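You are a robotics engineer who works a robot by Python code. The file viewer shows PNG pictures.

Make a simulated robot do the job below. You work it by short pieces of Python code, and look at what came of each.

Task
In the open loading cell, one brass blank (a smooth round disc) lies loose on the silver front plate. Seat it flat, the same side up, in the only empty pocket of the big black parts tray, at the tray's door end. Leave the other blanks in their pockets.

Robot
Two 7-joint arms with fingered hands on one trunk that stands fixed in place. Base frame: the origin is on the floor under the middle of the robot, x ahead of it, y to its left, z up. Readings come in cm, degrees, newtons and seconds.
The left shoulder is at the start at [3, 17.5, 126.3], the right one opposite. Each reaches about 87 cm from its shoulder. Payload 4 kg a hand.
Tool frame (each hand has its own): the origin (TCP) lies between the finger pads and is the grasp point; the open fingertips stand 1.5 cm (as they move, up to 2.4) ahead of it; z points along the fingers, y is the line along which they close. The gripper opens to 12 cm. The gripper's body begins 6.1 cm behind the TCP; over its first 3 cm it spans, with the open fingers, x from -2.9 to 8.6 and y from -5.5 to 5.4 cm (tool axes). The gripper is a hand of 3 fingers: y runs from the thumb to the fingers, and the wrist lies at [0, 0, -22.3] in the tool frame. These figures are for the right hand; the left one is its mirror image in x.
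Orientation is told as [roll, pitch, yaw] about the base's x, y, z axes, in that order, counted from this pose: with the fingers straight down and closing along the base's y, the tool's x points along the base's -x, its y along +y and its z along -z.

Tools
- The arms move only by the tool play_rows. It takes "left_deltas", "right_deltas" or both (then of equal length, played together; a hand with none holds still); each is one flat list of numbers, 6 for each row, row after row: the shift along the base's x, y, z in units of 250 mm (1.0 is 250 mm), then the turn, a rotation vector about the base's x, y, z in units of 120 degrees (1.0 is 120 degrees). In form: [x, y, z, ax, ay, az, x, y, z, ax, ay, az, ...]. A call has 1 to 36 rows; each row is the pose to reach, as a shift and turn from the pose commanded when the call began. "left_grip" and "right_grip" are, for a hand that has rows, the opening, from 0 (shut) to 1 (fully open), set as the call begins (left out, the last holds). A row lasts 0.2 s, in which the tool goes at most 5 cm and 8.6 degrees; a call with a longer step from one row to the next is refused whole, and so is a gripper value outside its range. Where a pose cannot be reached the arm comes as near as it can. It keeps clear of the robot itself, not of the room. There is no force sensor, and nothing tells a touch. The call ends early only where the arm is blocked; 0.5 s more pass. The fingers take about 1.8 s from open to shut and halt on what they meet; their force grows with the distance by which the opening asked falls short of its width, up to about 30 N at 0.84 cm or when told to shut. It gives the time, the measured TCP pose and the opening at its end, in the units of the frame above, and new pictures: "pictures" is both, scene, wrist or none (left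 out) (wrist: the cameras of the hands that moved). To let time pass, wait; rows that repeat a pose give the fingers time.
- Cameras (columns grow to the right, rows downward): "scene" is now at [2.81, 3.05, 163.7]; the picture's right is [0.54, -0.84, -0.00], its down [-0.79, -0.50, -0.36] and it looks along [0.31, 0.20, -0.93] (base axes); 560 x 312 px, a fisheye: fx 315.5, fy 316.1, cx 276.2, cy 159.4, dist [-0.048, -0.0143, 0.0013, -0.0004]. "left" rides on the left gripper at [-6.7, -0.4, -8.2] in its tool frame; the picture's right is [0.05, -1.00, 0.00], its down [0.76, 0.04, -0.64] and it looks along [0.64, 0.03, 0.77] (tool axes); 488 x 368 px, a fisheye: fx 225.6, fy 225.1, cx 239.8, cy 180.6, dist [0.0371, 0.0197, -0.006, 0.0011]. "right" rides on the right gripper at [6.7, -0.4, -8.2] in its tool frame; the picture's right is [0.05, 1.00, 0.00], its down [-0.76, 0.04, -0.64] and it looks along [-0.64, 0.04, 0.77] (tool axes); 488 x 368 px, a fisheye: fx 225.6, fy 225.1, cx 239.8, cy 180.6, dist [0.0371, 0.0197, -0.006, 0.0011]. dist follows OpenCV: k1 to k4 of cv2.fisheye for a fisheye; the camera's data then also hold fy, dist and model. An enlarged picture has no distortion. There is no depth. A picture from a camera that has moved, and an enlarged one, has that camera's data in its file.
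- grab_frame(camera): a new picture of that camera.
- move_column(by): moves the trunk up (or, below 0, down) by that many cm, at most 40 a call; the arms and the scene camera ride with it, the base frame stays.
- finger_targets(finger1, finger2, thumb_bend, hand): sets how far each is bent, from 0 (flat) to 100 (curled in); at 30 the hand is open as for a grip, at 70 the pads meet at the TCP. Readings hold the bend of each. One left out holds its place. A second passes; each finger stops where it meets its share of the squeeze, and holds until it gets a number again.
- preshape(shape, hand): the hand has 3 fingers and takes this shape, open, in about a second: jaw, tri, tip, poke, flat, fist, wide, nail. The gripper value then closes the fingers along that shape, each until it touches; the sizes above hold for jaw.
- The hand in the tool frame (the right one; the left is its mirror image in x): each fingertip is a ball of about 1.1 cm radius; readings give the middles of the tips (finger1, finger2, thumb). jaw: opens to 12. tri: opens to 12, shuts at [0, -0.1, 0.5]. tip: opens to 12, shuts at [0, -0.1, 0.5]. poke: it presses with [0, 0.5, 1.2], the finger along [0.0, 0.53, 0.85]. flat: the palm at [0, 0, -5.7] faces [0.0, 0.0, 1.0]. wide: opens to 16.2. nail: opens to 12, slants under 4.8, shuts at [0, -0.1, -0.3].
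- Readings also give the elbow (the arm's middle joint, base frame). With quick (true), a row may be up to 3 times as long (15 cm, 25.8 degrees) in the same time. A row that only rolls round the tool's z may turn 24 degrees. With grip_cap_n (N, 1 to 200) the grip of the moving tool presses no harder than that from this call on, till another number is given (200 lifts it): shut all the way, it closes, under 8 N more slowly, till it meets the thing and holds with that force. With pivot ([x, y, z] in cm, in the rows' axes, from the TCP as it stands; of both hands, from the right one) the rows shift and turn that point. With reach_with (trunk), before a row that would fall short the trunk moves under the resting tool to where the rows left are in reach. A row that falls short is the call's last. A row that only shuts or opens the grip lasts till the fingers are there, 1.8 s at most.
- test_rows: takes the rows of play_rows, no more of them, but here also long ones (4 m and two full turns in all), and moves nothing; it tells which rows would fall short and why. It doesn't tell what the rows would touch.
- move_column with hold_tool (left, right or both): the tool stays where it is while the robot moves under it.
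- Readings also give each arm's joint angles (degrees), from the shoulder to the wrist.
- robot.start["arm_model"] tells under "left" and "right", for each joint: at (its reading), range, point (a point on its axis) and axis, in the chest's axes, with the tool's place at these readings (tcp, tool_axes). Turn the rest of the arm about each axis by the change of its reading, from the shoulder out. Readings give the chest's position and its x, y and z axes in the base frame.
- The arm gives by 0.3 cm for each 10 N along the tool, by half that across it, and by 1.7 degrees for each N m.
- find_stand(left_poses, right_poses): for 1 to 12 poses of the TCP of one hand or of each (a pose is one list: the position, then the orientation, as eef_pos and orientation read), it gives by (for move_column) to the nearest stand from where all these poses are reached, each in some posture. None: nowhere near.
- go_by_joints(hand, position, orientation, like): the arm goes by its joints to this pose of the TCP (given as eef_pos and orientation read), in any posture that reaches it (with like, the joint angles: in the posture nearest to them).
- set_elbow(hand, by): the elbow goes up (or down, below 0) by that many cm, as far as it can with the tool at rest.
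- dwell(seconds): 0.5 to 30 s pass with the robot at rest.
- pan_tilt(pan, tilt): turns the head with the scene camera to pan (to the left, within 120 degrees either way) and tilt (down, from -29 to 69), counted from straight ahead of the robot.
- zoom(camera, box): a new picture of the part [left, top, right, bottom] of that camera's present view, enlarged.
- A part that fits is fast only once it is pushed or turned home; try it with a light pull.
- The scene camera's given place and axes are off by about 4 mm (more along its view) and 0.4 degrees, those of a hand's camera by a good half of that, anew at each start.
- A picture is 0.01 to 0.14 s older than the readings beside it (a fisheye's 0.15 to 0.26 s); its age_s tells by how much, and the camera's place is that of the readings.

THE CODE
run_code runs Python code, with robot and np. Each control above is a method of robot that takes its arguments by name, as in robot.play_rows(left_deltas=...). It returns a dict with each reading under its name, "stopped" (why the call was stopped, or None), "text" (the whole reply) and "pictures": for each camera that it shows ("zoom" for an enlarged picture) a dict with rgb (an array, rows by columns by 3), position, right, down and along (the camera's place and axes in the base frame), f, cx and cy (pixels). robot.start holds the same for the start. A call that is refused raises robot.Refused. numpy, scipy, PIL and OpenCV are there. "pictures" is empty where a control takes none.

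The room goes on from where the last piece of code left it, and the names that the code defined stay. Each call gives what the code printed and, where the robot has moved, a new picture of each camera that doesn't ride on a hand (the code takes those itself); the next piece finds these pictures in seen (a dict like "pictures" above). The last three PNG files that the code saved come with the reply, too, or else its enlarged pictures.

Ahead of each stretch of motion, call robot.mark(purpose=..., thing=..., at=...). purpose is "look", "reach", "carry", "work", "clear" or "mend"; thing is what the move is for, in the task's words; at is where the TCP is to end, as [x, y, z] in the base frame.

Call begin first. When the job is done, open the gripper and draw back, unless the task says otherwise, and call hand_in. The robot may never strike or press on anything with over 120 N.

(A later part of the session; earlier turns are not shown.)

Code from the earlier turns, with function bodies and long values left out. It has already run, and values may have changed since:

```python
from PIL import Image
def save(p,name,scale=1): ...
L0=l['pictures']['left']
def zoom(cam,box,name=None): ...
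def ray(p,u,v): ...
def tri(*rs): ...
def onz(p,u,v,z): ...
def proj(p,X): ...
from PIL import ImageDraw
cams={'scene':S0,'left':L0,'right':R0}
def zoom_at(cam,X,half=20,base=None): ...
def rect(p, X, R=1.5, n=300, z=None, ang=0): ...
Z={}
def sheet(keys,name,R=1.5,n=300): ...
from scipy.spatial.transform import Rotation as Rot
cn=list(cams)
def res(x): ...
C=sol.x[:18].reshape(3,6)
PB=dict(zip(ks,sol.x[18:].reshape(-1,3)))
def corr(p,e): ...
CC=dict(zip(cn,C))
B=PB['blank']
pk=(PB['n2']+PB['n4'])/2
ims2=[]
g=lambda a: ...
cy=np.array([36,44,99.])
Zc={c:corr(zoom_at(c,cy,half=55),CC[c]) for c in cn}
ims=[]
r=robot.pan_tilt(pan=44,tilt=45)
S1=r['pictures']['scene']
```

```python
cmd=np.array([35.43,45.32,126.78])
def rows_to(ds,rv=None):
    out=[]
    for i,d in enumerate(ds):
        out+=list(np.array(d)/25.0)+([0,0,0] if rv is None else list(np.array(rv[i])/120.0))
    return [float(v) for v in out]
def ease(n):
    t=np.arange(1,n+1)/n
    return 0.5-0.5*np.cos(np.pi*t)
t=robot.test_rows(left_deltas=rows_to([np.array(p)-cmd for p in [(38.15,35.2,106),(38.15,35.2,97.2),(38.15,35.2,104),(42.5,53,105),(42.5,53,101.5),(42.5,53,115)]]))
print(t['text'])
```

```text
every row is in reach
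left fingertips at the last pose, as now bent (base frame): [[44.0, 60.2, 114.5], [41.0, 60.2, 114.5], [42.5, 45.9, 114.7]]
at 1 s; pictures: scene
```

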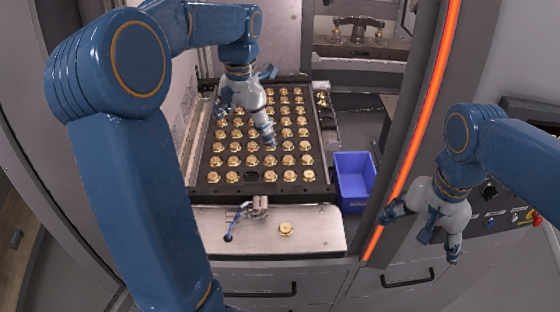

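```python
robot.mark(purpose='reach',thing='the loose brass blank',at=[38.15,35.2,97.3])
tgt=np.array([38.15,35.2,104.5]); D=tgt-cmd
n=10; e=ease(n); exy=np.r_[ease(n-1),1]
ds=[[D[0]*a,D[1]*a,D[2]*b] for a,b in zip(exy,e)]
r=robot.play_rows(left_deltas=rows_to(ds),left_grip=0.35,pictures='both'); cmd=tgt
print(r['text']); r1=r
L1=robot.grab_frame(camera='left')['pictures']['left']; save(L1,'a.png',2)
S2=robot.grab_frame(camera='scene')['pictures']['scene']
R1=robot.grab_frame(camera='right')['pictures']['right']
save(zoom_at('scene',cmd-[0,0,2],half=45,base=S2),'b.png')
save(zoom_at('right',cmd-[0,0,2],half=50,base=R1),'c.png')
```

```text
time_s: 3.7
left_eef_pos: [38.07, 35.26, 104.51]
left_orientation: [-0.1, 0.1, 0.1]
left_finger_gap: 4.0
left_shape: jaw
left_bend: [56.0, 56.0, 57.0]
left_fingertips: [[-1.47, 3.09, 0.49], [1.49, 3.11, 0.54], [0.05, -3.14, 0.26]]
left_joint angles: [15.1, 25.2, -12.2, 117.7, -25.5, 31.2, 85.5]
left_elbow: [19.66, 32.09, 151.63]
right_eef_pos: [37.73, 5.17, 124.91]
right_orientation: [0.0, 0.0, 0.0]
right_finger_gap: 12.02
right_shape: jaw
right_bend: [30.0, 30.0, 30.0]
right_fingertips: [[1.5, 7.03, 0.53], [-1.5, 6.94, 0.5], [-0.02, -7.15, 0.27]]
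right_joint angles: [-37.4, 26.9, 2.6, 101.1, -18.0, 66.3, -40.8]
right_elbow: [17.16, -16.59, 156.35]
left joints allow a turn about the tool's z of: [290.0, -150.0]
trunk travel left (down, up): [-32.5, 21.5]
chest position: [0.04, 0.01, 126.23]
chest axes: [[1.0, 0.0003, -0.0003], [-0.0003, 1.0, -0.0001], [0.0003, 0.0001, 1.0]]
head pan, tilt: [43.9, 44.9]
at 4 s; pictures: scene, a.png, b.png, c.png
```

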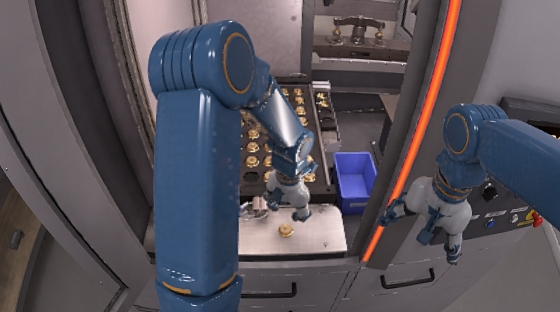

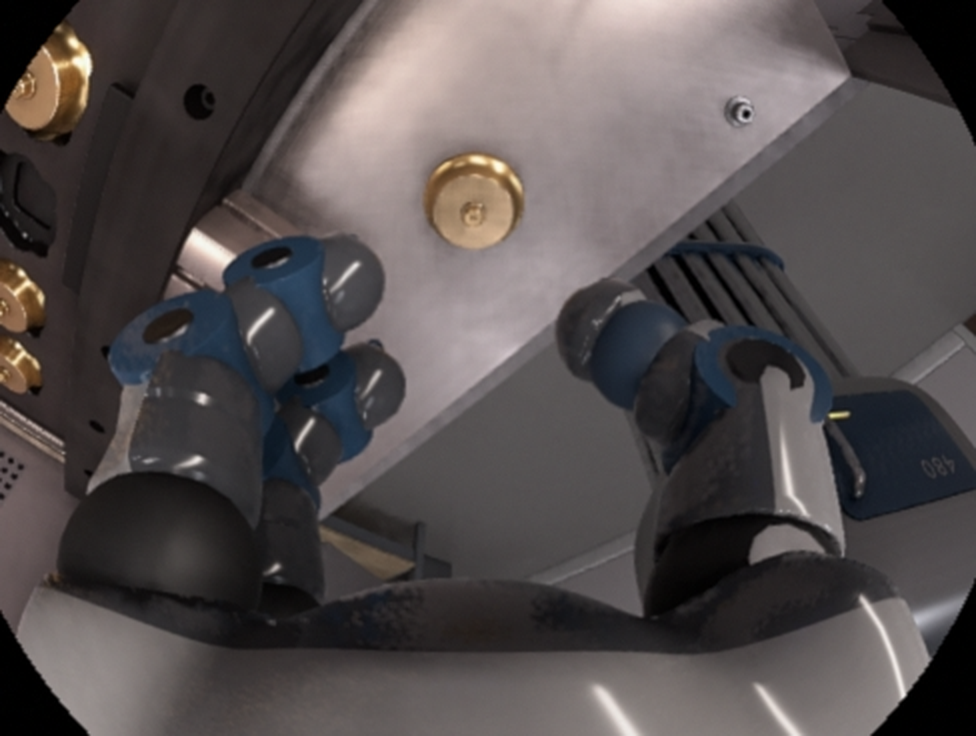

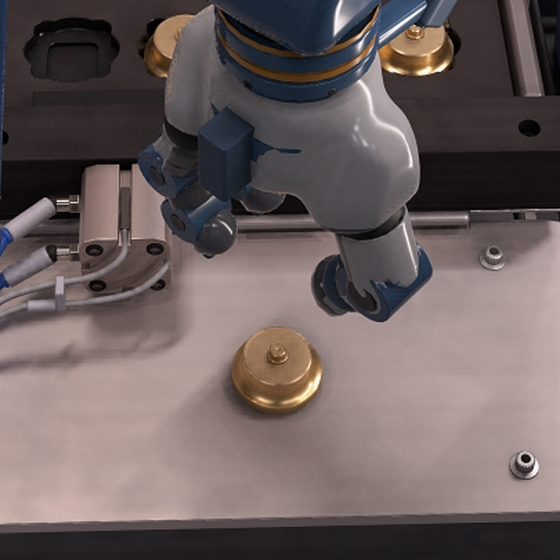

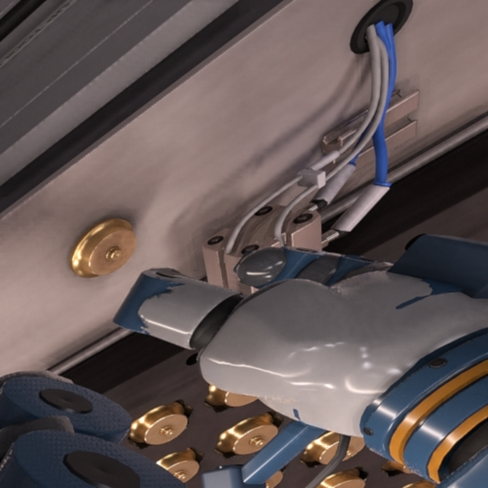

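```python
def toolR(o):
    R0_=np.array([[-1,0,0],[0,1,0],[0,0,-1.]]).T
    return Rot.from_euler('xyz',o,degrees=True).as_matrix()@R0_
def tool_pt(p,r,u,v,x):
    o,d=ray(p,u,v); R=toolR(r['left_orientation']); o=R.T@(o-r['left_eef_pos']); d=R.T@d
    return o+d*(x-o[0])/d[0]
for nm,(u,v),x in [('dip',(270,258),-2.6),('pip',(168,323),-2.7),('pip out',(108,345),-2.7),('dip out',(224,272),-2.6),('dip far',(312,377),0.4),('th cap',(765,362),-1.4),('th out',(832,400),-1.4),('tip1',(340,281),-1.47),('tip2',(368,385),1.49),('th',(603,327),0.05),('nail',(374,342),1.49)]:
    print(nm,tool_pt(L1,r1,u/2,v/2,x))
R=toolR(r1['left_orientation'])
tips=np.array(r1['left_eef_pos'])+np.array(r1['left_fingertips'])@R.T
print(tips, proj(L1,tips)*2)
L1c=corr(L1,CC['left'])
Z1={k:zoom_at('left',PB[k],half=30,base=L1) for k in ['blank','sRF','h4','n4','n2','h3']}
ims=[rect(corr(Z1[k],CC['left']),PB[k],1.5,300) for k in Z1]
Image.fromarray(np.vstack([np.hstack(ims[:3]),np.hstack(ims[3:])])).save('a.png')
f1=zoom('left',[40,90,220,270],'b.png'); f2=zoom('left',[265,100,435,270],'c.png')
```

```text
dip [-2.6   4.86  0.82]
pip [-2.7   6.17 -1.84]
pip out [-2.7   7.5  -2.44]
dip out [-2.6   5.94  0.37]
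dip far [ 0.4   4.34 -0.09]
th cap [-1.4  -5.69 -2.3 ]
th out [-1.4  -6.66 -3.48]
tip1 [-1.47  3.49  1.43]
tip2 [1.49 3.23 0.73]
th [ 0.05 -3.17  1.01]
nail [1.49 3.42 2.72]
[[ 39.53  38.35 104.01]
 [ 36.57  38.37 103.97]
 [ 38.03  32.12 104.26]] [[345.87 299.48]
 [370.86 389.53]
 [608.03 344.71]]
at 4 s; pictures: a.png, b.png, c.png
```

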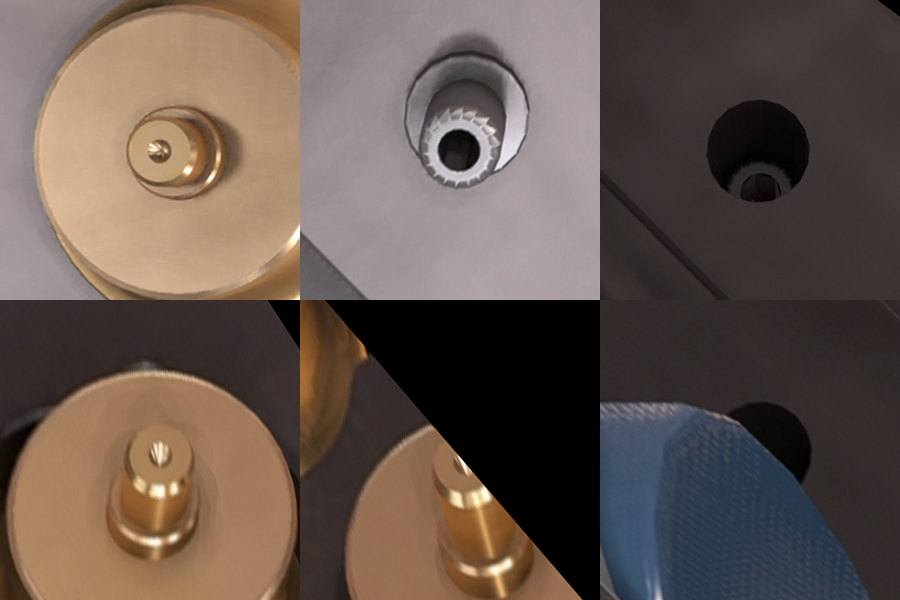

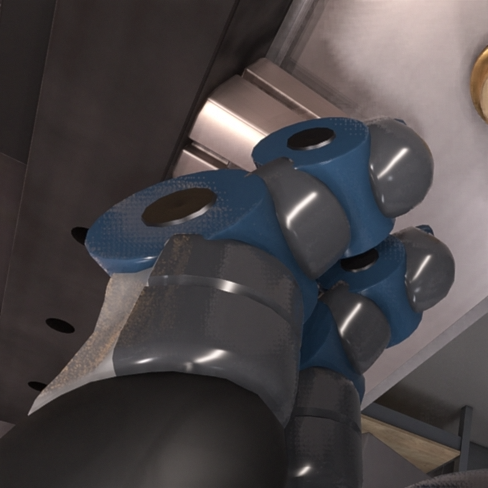

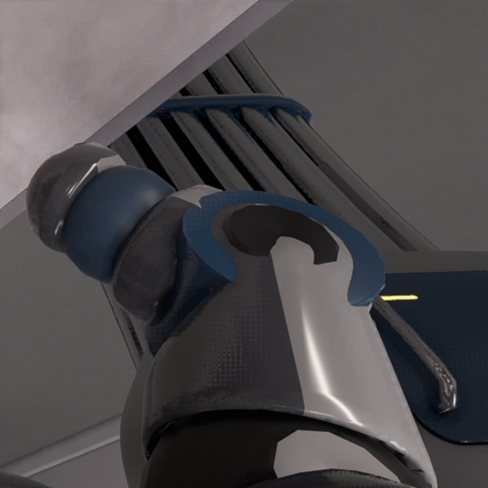

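```python
def camR(p): 
    M=np.array([p['right'],p['down'],p['along']]).T
    U,_,Vt=np.linalg.svd(M); return U@Vt
EC={c:(camR(cams[c]).T@CC[c][:3],camR(cams[c]).T@CC[c][3:]) for c in cn}   # mount errors in camera axes
def cor(p,c):
    R=camR(p); return corr(p,np.r_[R@EC[c][0],R@EC[c][1]])
hz=zoom_at('scene',np.array([35.5,40,105.5]),half=22,base=S2); hzc=cor(hz,'scene')
im=Image.fromarray(g(hz['rgb'])).resize((1120,1120),Image.BICUBIC); d=ImageDraw.Draw(im)
for X in tips:
    u,v=proj(hzc,X)[0]*2; rr=1.1/np.linalg.norm(X-hzc['position'])*hz['f']*2; d.ellipse([u-rr,v-rr,u+rr,v+rr],outline=(0,255,0))
im.save('a.png')
tz=zoom('left',[130,100,330,240]); tzc=cor(tz,'left')
im=Image.fromarray(g(tz['rgb'])); k=2.5; im=im.resize((int(im.width*k),int(im.height*k)),Image.BICUBIC); d=ImageDraw.Draw(im)
for X in tips:
  for q,col in ((tzc,(0,255,0)),(tz,(255,0,0))):
    n_=(X-q['position']); L=np.linalg.norm(n_); n_/=L; a=np.cross(n_,[0,0,1]); a/=np.linalg.norm(a); b=np.cross(n_,a)
    P=np.array([X+1.105*(np.cos(t)*a+np.sin(t)*b) for t in np.linspace(0,6.29,60)])
    d.line([tuple(x) for x in proj(q,P)*k],fill=col)
im.save('b.png')
```

```text
at 4 s; pictures: a.png, b.png
```

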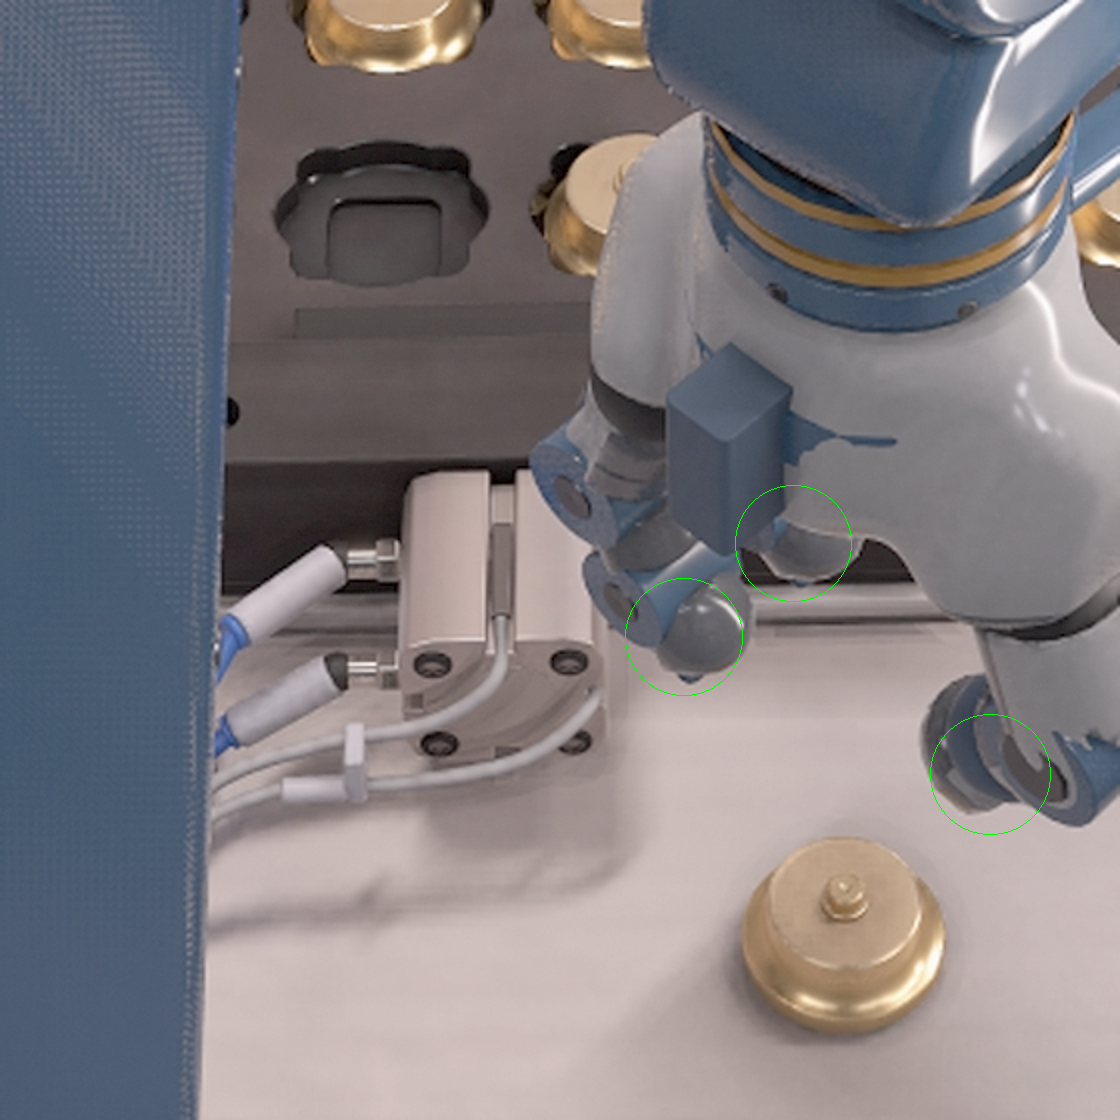

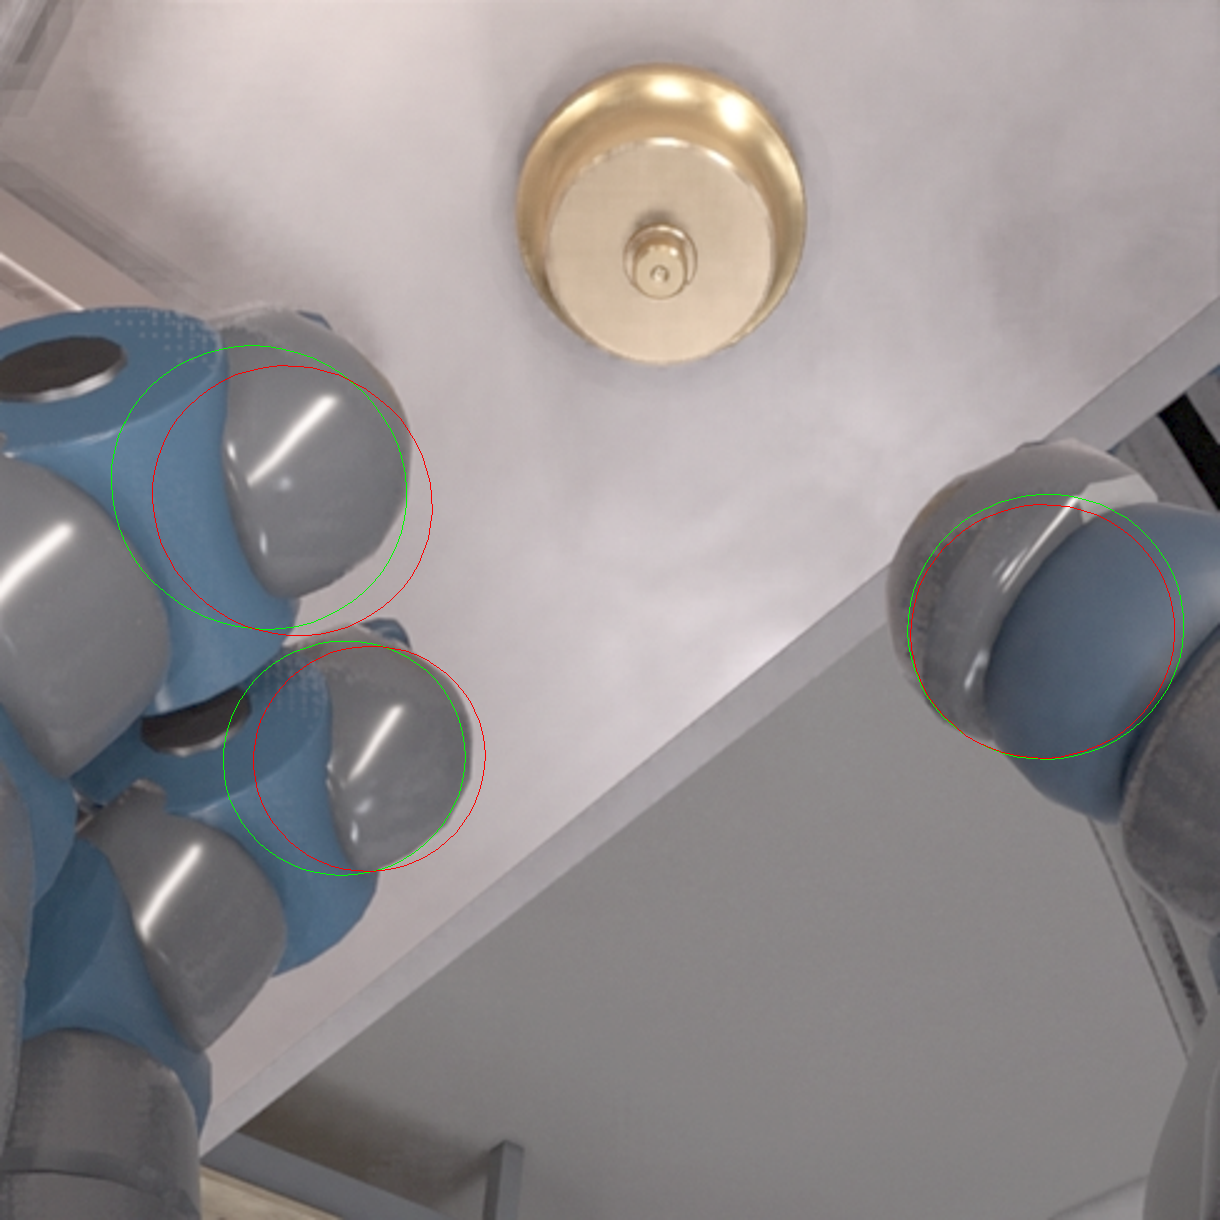

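```python
print('blank pred in hz',proj(hzc,PB['blank'])*2,'obs (846,884)')
print('pocket floor pred',proj(hzc,pk-[0,0,2.05])*2)
Z2={k:zoom_at('scene',PB[k],half=20,base=S2) for k in ['blank','sRF','h4','n4']}
ims=[rect(cor(Z2[k],'scene'),PB[k],1.5,300) for k in Z2]
Image.fromarray(g(np.hstack(ims))).save('a.png')
```

```text
blank pred in hz [[853.94 891.94]] obs (846,884)
pocket floor pred [[392.02 241.82]]
at 4 s; pictures: a.png
```

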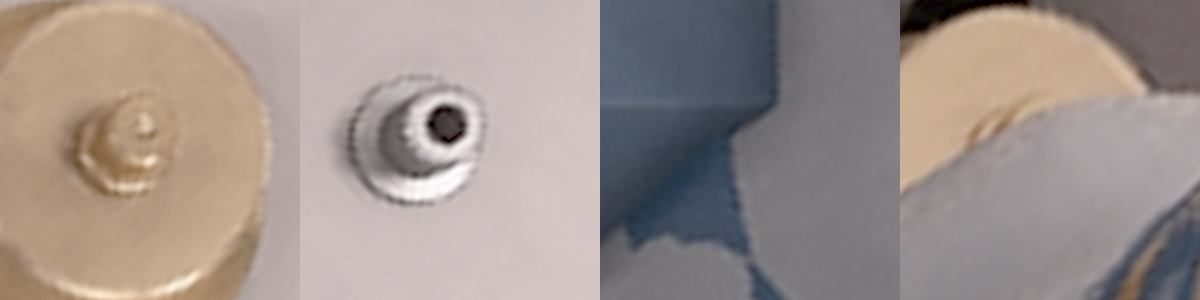

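```python
hz2=dict(hzc); hz2['cx']=hzc['cx']-4.2; hz2['cy']=hzc['cy']-4.0
Rt=toolR(r1['left_orientation']); T=lambda X:Rt.T@(X-r1['left_eef_pos'])
for nm,a,b in [('nail far',(688,680),(395,622)),('nail near',(800,584),(315,315)),('ball far',(702,627),(355,745)),('ball near',(810,530),(272,450)),('ball th',(975,757),(1025,590))]:
    X,e=tri(ray(hz2,a[0]/2,a[1]/2),ray(tzc,b[0]/2.5,b[1]/2.5)); print(nm,T(X),e)
# mirrored caps
L1c=cor(L1,'left')
for nm,a,b in [('dip',(620,600),(270,258)),('pip',(572,498),(168,323))]:
    o,d=ray(hz2,a[0]/2,a[1]/2); o=T(o); d=Rt.T@d; o[0]*=-1; d[0]*=-1
    o2,d2=ray(L1c,b[0]/2,b[1]/2); print(nm,tri((o,d),(T(o2),Rt.T@d2)))
o,d=ray(hz2,1046/2,773/2); o=T(o); d=Rt.T@d; o[0]*=-1; d[0]*=-1
o2,d2=ray(L1c,765/2,362/2); print('thumb cap',tri((o,d),(T(o2),Rt.T@d2)))
# cylinder screws
def from_rect(u,v): return np.array([37+(u-300)/30,42-(v-300)/30,99.])
for nm,a,b in [('top right',(307,297),(298,287)),('top left',(249,240),(240,229)),('low right',(265,347),(285,372))]:
    rs=[]
    for c,uv in (('scene',a),('right',b)):
        o=Zc[c]['position']; d=from_rect(*uv)-o; rs.append((o,d/np.linalg.norm(d)))
    print(nm,tri(*rs))
```

```text
nail far [1.26 2.98 2.3 ] [0.06218244969489794, 0.06218244969488605]
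nail near [-1.99  3.09  2.56] [0.06689490162262328, 0.06689490162261313]
ball far [1.17 2.84 0.41] [0.10174002554556975, 0.10174002554556179]
ball near [-1.86  2.86  0.44] [0.04725322775293905, 0.04725322775295801]
ball th [-0.16 -2.92  0.44] [0.10050410862212479, 0.10050410862212926]
dip (array([ -7.45,  -1.68, -10.31]), [0.10713169005378007, 0.1071316900537813])
pip (array([-2.92,  4.62, -3.  ]), [0.3415636930882167, 0.3415636930882164])
thumb cap (array([-1.26, -5.34, -2.55]), [0.2783542004312315, 0.27835420043123166])
top right (array([36.82, 41.64, 99.74]), [0.017307151430380013, 0.017307151430394845])
top left (array([34.93, 43.53, 99.73]), [0.00801533156873257, 0.00801533156872016])
low right (array([36.79, 41.52, 97.11]), [0.0030361584565434868, 0.0030361584565385892])
at 4 s; pictures: none, as the robot has not moved
```

```python
cmdR=Rot.identity()
def pose_rows(P,Q):
    return rows_to([np.array(p)-cmd for p in P],[(q*cmdR.inv()).as_rotvec(degrees=True) for q in Q])
RG=Rot.from_euler('xyz',[3.5,0,-40],degrees=True)
Rtool0=np.diag([-1.,1,-1])
rim=np.array([38.15-0.15,35.4,96.4])
G=rim-RG.as_matrix()@Rtool0@np.array([0,0.24,0.45]); print(G)
robot.mark(purpose='reach',thing='the loose brass blank',at=[round(float(v),2) for v in G])
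tgt=G+[0,0,1.8]
n=8; e=ease(n)
P=[cmd+(tgt-cmd)*a for a in e]; Q=[Rot.from_rotvec(RG.as_rotvec()*a) for a in e]
rows=pose_rows(P,Q)
print(robot.test_rows(left_deltas=rows)['text'])
r=robot.play_rows(left_deltas=rows,pictures='none'); cmd=tgt; cmdR=RG
print(r['text']); r2=r
L2=robot.grab_frame(camera='left')['pictures']['left']; save(L2,'a.png',2)
S3=robot.grab_frame(camera='scene')['pictures']['scene']
R2=robot.grab_frame(camera='right')['pictures']['right']
s3=zoom_at('scene',cmd-[0,0,1],half=25,base=S3); save(s3,'b.png',1.6)
rr3=zoom_at('right',cmd-[0,0,1],half=35,base=R2); save(rr3,'c.png',1.6)
```

```text
[37.83 35.2  96.83]
every row is in reach
left fingertips at the last pose, as now bent (base frame): [[41.0, 36.7, 98.3], [38.7, 38.7, 98.3], [35.8, 32.9, 98.1]]
time_s: 5.6
left_eef_pos: [37.8, 35.44, 98.59]
left_orientation: [3.6, -0.3, -40.0]
left_finger_gap: 4.1
left_shape: jaw
left_bend: [56.0, 56.0, 56.0]
left_fingertips: [[-1.47, 3.09, 0.49], [1.49, 3.11, 0.54], [0.01, -3.27, 0.43]]
left_joint angles: [18.2, 32.8, -11.1, 120.2, -42.1, 19.4, 61.7]
left_elbow: [22.66, 33.23, 148.39]
right_eef_pos: [37.75, 5.17, 124.9]
right_orientation: [0.0, 0.0, 0.0]
right_finger_gap: 12.02
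right_shape: jaw
right_bend: [30.0, 30.0, 30.0]
right_fingertips: [[1.5, 7.03, 0.53], [-1.5, 6.94, 0.5], [-0.02, -7.15, 0.27]]
right_joint angles: [-37.4, 26.9, 2.6, 101.1, -18.0, 66.3, -40.8]
right_elbow: [17.16, -16.59, 156.35]
left joints allow a turn about the tool's z of: [260.0, -200.0]
trunk travel left (down, up): [-32.5, 21.5]
chest position: [0.06, 0.01, 126.22]
chest axes: [[1.0, 0.0003, -0.0004], [-0.0003, 1.0, -0.0001], [0.0004, 0.0001, 1.0]]
head pan, tilt: [43.9, 44.9]
at 6 s; pictures: scene, a.png, b.png, c.png
```

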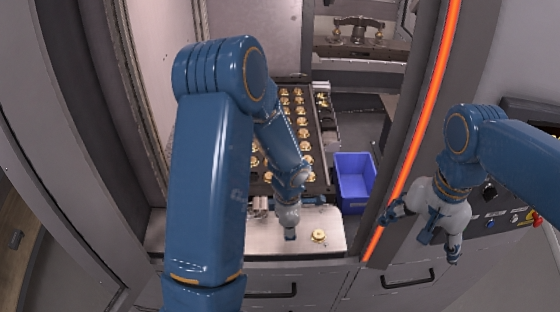

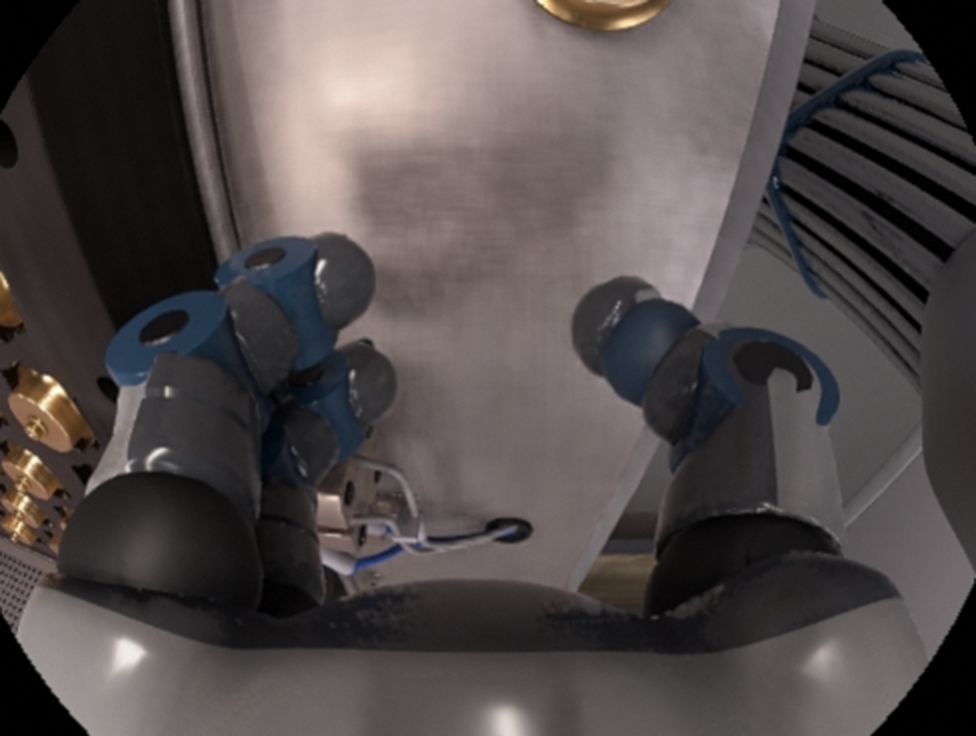

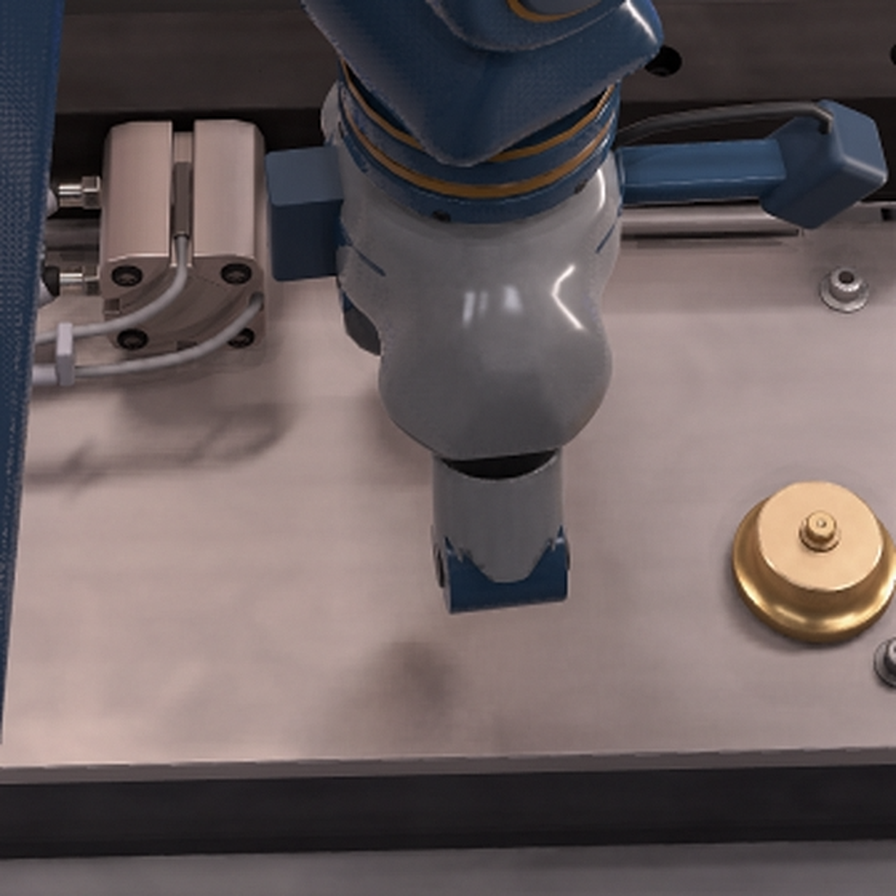

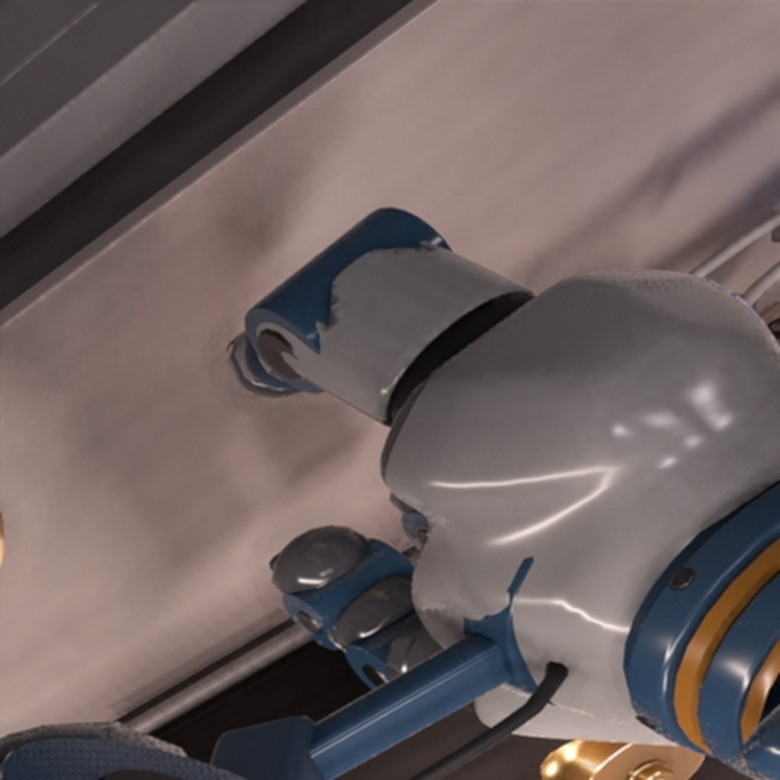

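```python
s3c=cor(s3,'scene')
Bn=onz(s3c,821/1.6,523/1.6,96.88); print(Bn)
ims=[];Zb={}
for c,b in (('scene',S3),('left',L2),('right',R2)):
    Zb[c]=cor(zoom_at(c,Bn,half=30 if c!='left' else 60,base=b),c)
    ims.append(rect(Zb[c],Bn,R=5,n=500))
Image.fromarray(np.hstack(ims)).save('a.png')
save(zoom('scene',[230,160,390,290]),'b.png',1.6)
save(robot.grab_frame(camera='right')['pictures']['right'],'c.png',2)
```

```text
[42.7  27.94 96.88]
at 6 s; pictures: a.png, b.png, c.png
```

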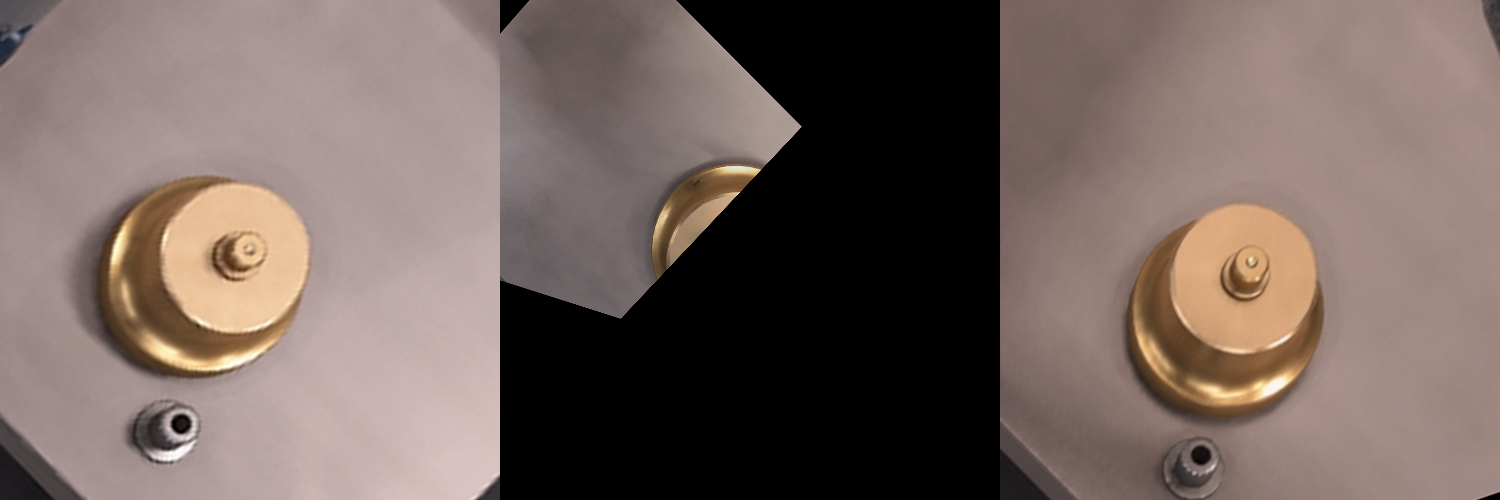

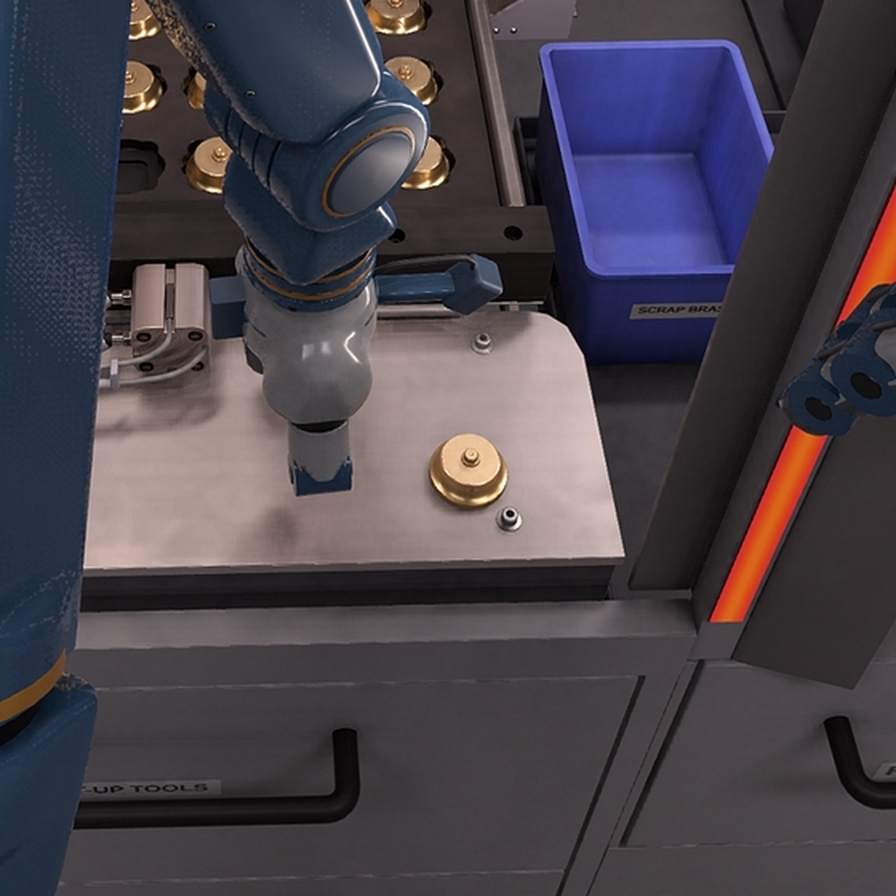

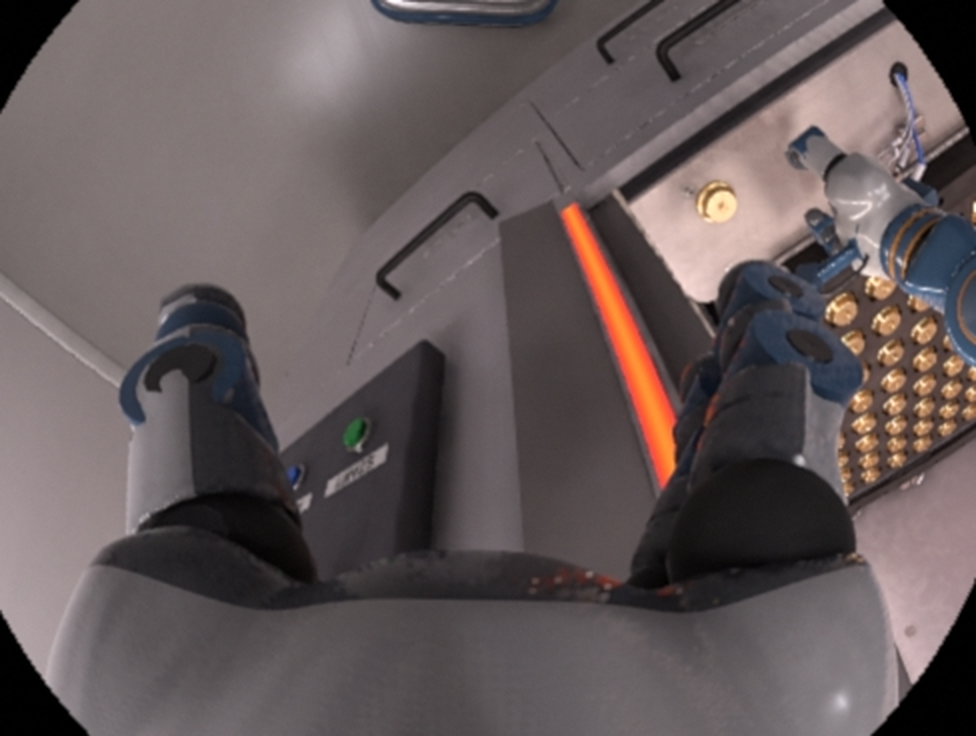

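```python
pa=cor(zoom('scene',[330,170,420,290]),'scene'); save(pa,'a.png',1.6)
pb=cor(zoom('right',[250,70,370,190]),'right'); save(pb,'b.png',1.8)
im=Image.fromarray(g(L1['rgb'][0:90,370:488])).resize((944,720),Image.BICUBIC)
im2=Image.fromarray(g(L0['rgb'][0:90,330:448])).resize((944,720),Image.BICUBIC)
Image.fromarray(np.vstack([np.array(im),np.array(im2)])).save('c.png')
```

```text
at 6 s; pictures: a.png, b.png, c.png
```

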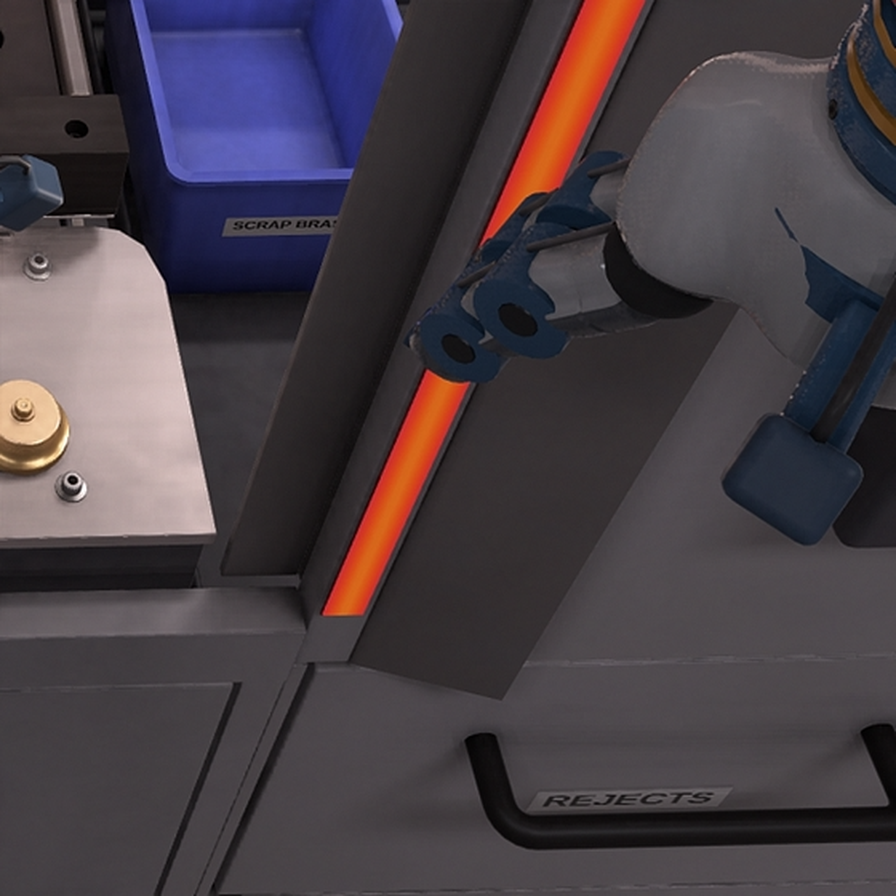

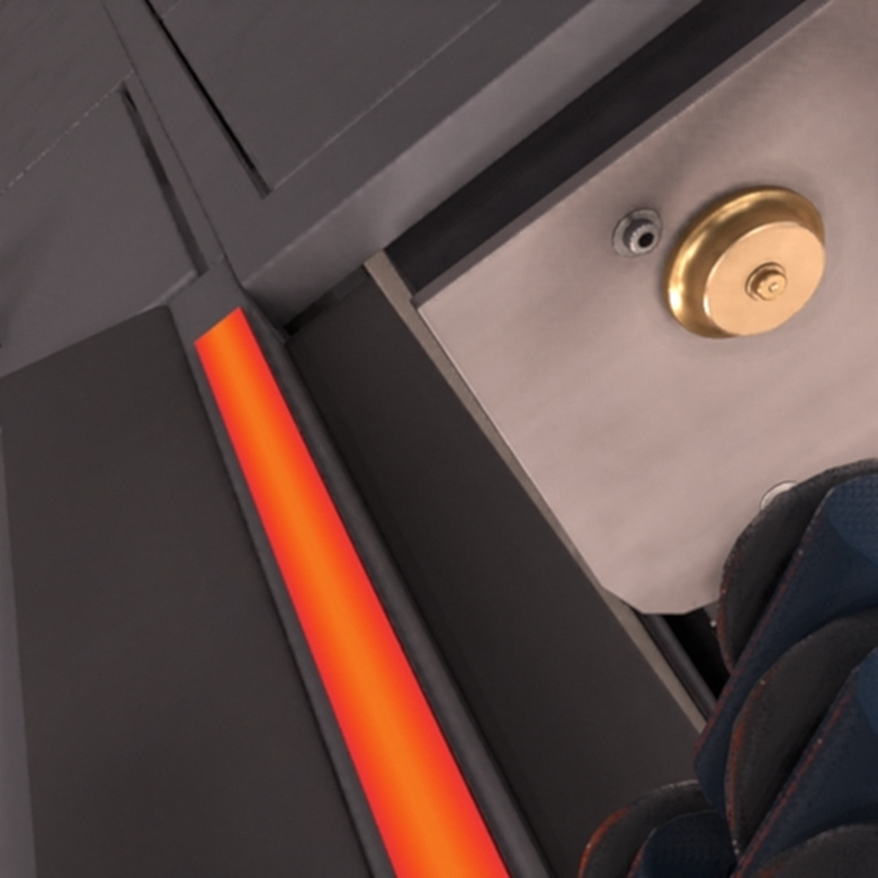

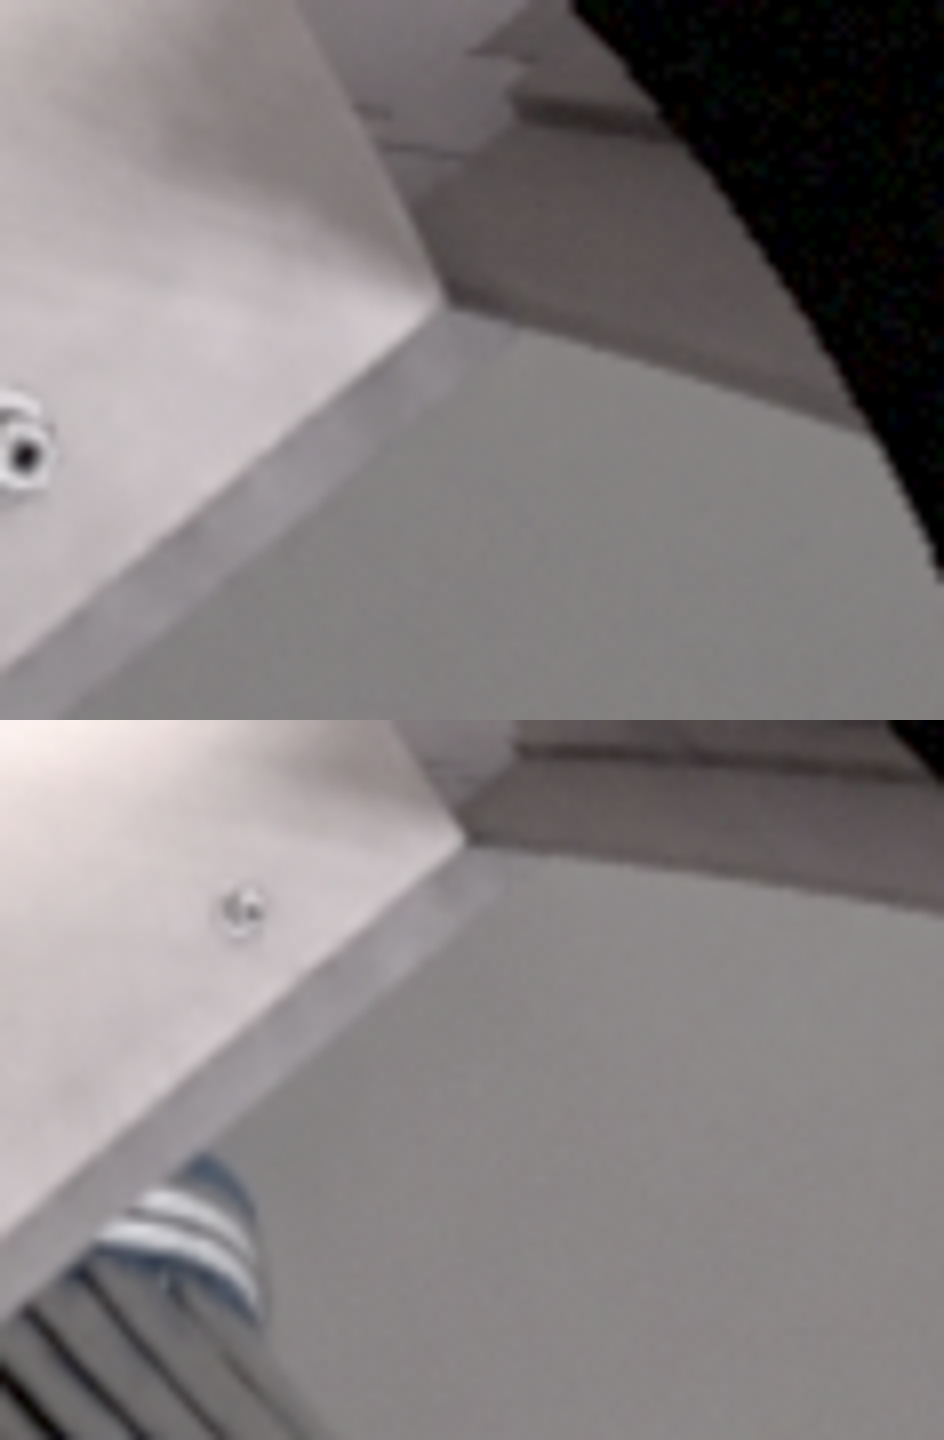

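```python
pa2=dict(pa); 
X=proj(pa,PB['sRF'])[0]; pa2['cx']+=72/1.6-X[0]; pa2['cy']+=481/1.6-X[1]
print(proj(pb,PB['sRF'])*1.8)
st=lambda X:np.array([(X[0]-X[1])/2**.5,(X[0]+X[1])/2**.5,X[2]])
for nm,a,b in [('blank',(24,405),(772,286)),('plate corner',(216,533),(417,305)),('door bottom front',(221,575),(363,264)),('door bottom jamb',(298,574),(288,338)),('light bl',(321,615),(242,308)),('light br',(362,615),(195,345)),('sill',(305,630),(243,285))]:
    X,e=tri(ray(pa2,a[0]/1.6,a[1]/1.6),ray(pb,b[0]/1.8,b[1]/1.8)); print(nm,X,st(X),np.round(e,2))
def vline(a,b):
    (o1,d1),(o2,d2)=a,b
    t=np.linalg.solve(np.array([d1[:2],-d2[:2]]).T,(o2-o1)[:2]); return o1+d1*t[0],o2+d2*t[1]
for a,b in [((410,0),(700,733)),((300,320),(520,478))]:
    X,Y=vline(ray(pa2,a[0]/1.6,a[1]/1.6),ray(pb,b[0]/1.8,b[1]/1.8)); print('far edge',X,st(X),Y[2])
print('dark edge in L1', st(onz(L1c,370+515/8,105/8,92)),st(onz(L1c,370+660/8,125/8,96)))
```

```text
[[646.05 239.79]]
blank [42.74 27.67 96.88] [10.65 49.78 96.88] [0.03 0.03]
plate corner [44.38 19.13 94.98] [17.86 44.91 94.98] [0.08 0.08]
door bottom front [44.16 18.23 92.68] [18.34 44.12 92.68] [0.25 0.25]
door bottom jamb [46.01 16.08 93.5 ] [21.17 43.9  93.5 ] [0.03 0.03]
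light bl [45.19 14.52 93.48] [21.69 42.22 93.48] [0. 0.]
light br [46.45 13.39 93.2 ] [23.38 42.31 93.2 ] [0. 0.]
sill [45.04 14.8  91.97] [21.38 42.31 91.97] [0.03 0.03]
far edge [ 44.62  18.64 125.97] [ 18.38  44.73 125.97] 114.67866128779202
far edge [ 44.66  18.76 109.9 ] [ 18.32  44.85 109.9 ] 104.9998997240247
dark edge in L1 [21.97 44.81 92.  ] [20.68 45.78 96.  ]
at 6 s; pictures: none, as the robot has not moved
```

```python
PB['pk']=pk
for k in ['n1','n2','n4','h3','h4','sLR','sLF']: print(k,proj(cor(L2,'left'),PB[k])[0])
keys2=['n1','n2','h3','h4','sLR','sLF']
ZL2={k:zoom_at('left',PB[k],half=25,base=L2) for k in keys2}
ims=[g(rect(cor(ZL2[k],'left'),PB[k],1.5,300)) for k in keys2]
Image.fromarray(np.vstack([np.hstack(ims[:3]),np.hstack(ims[3:])])).save('a.png')
bz=zoom('left',[260,0,345,40]); save(bz,'b.png',2); print(bz['rgb'].shape)
```

```text
n1 [102.04 307.51]
n2 [ 79.98 289.01]
n4 [ 13.97 220.11]
h3 [124.45 293.29]
h4 [ 52.2  198.25]
sLR [186.52 293.35]
sLF [266.14 300.5 ]
(488, 488, 3)
at 6 s; pictures: a.png, b.png
```

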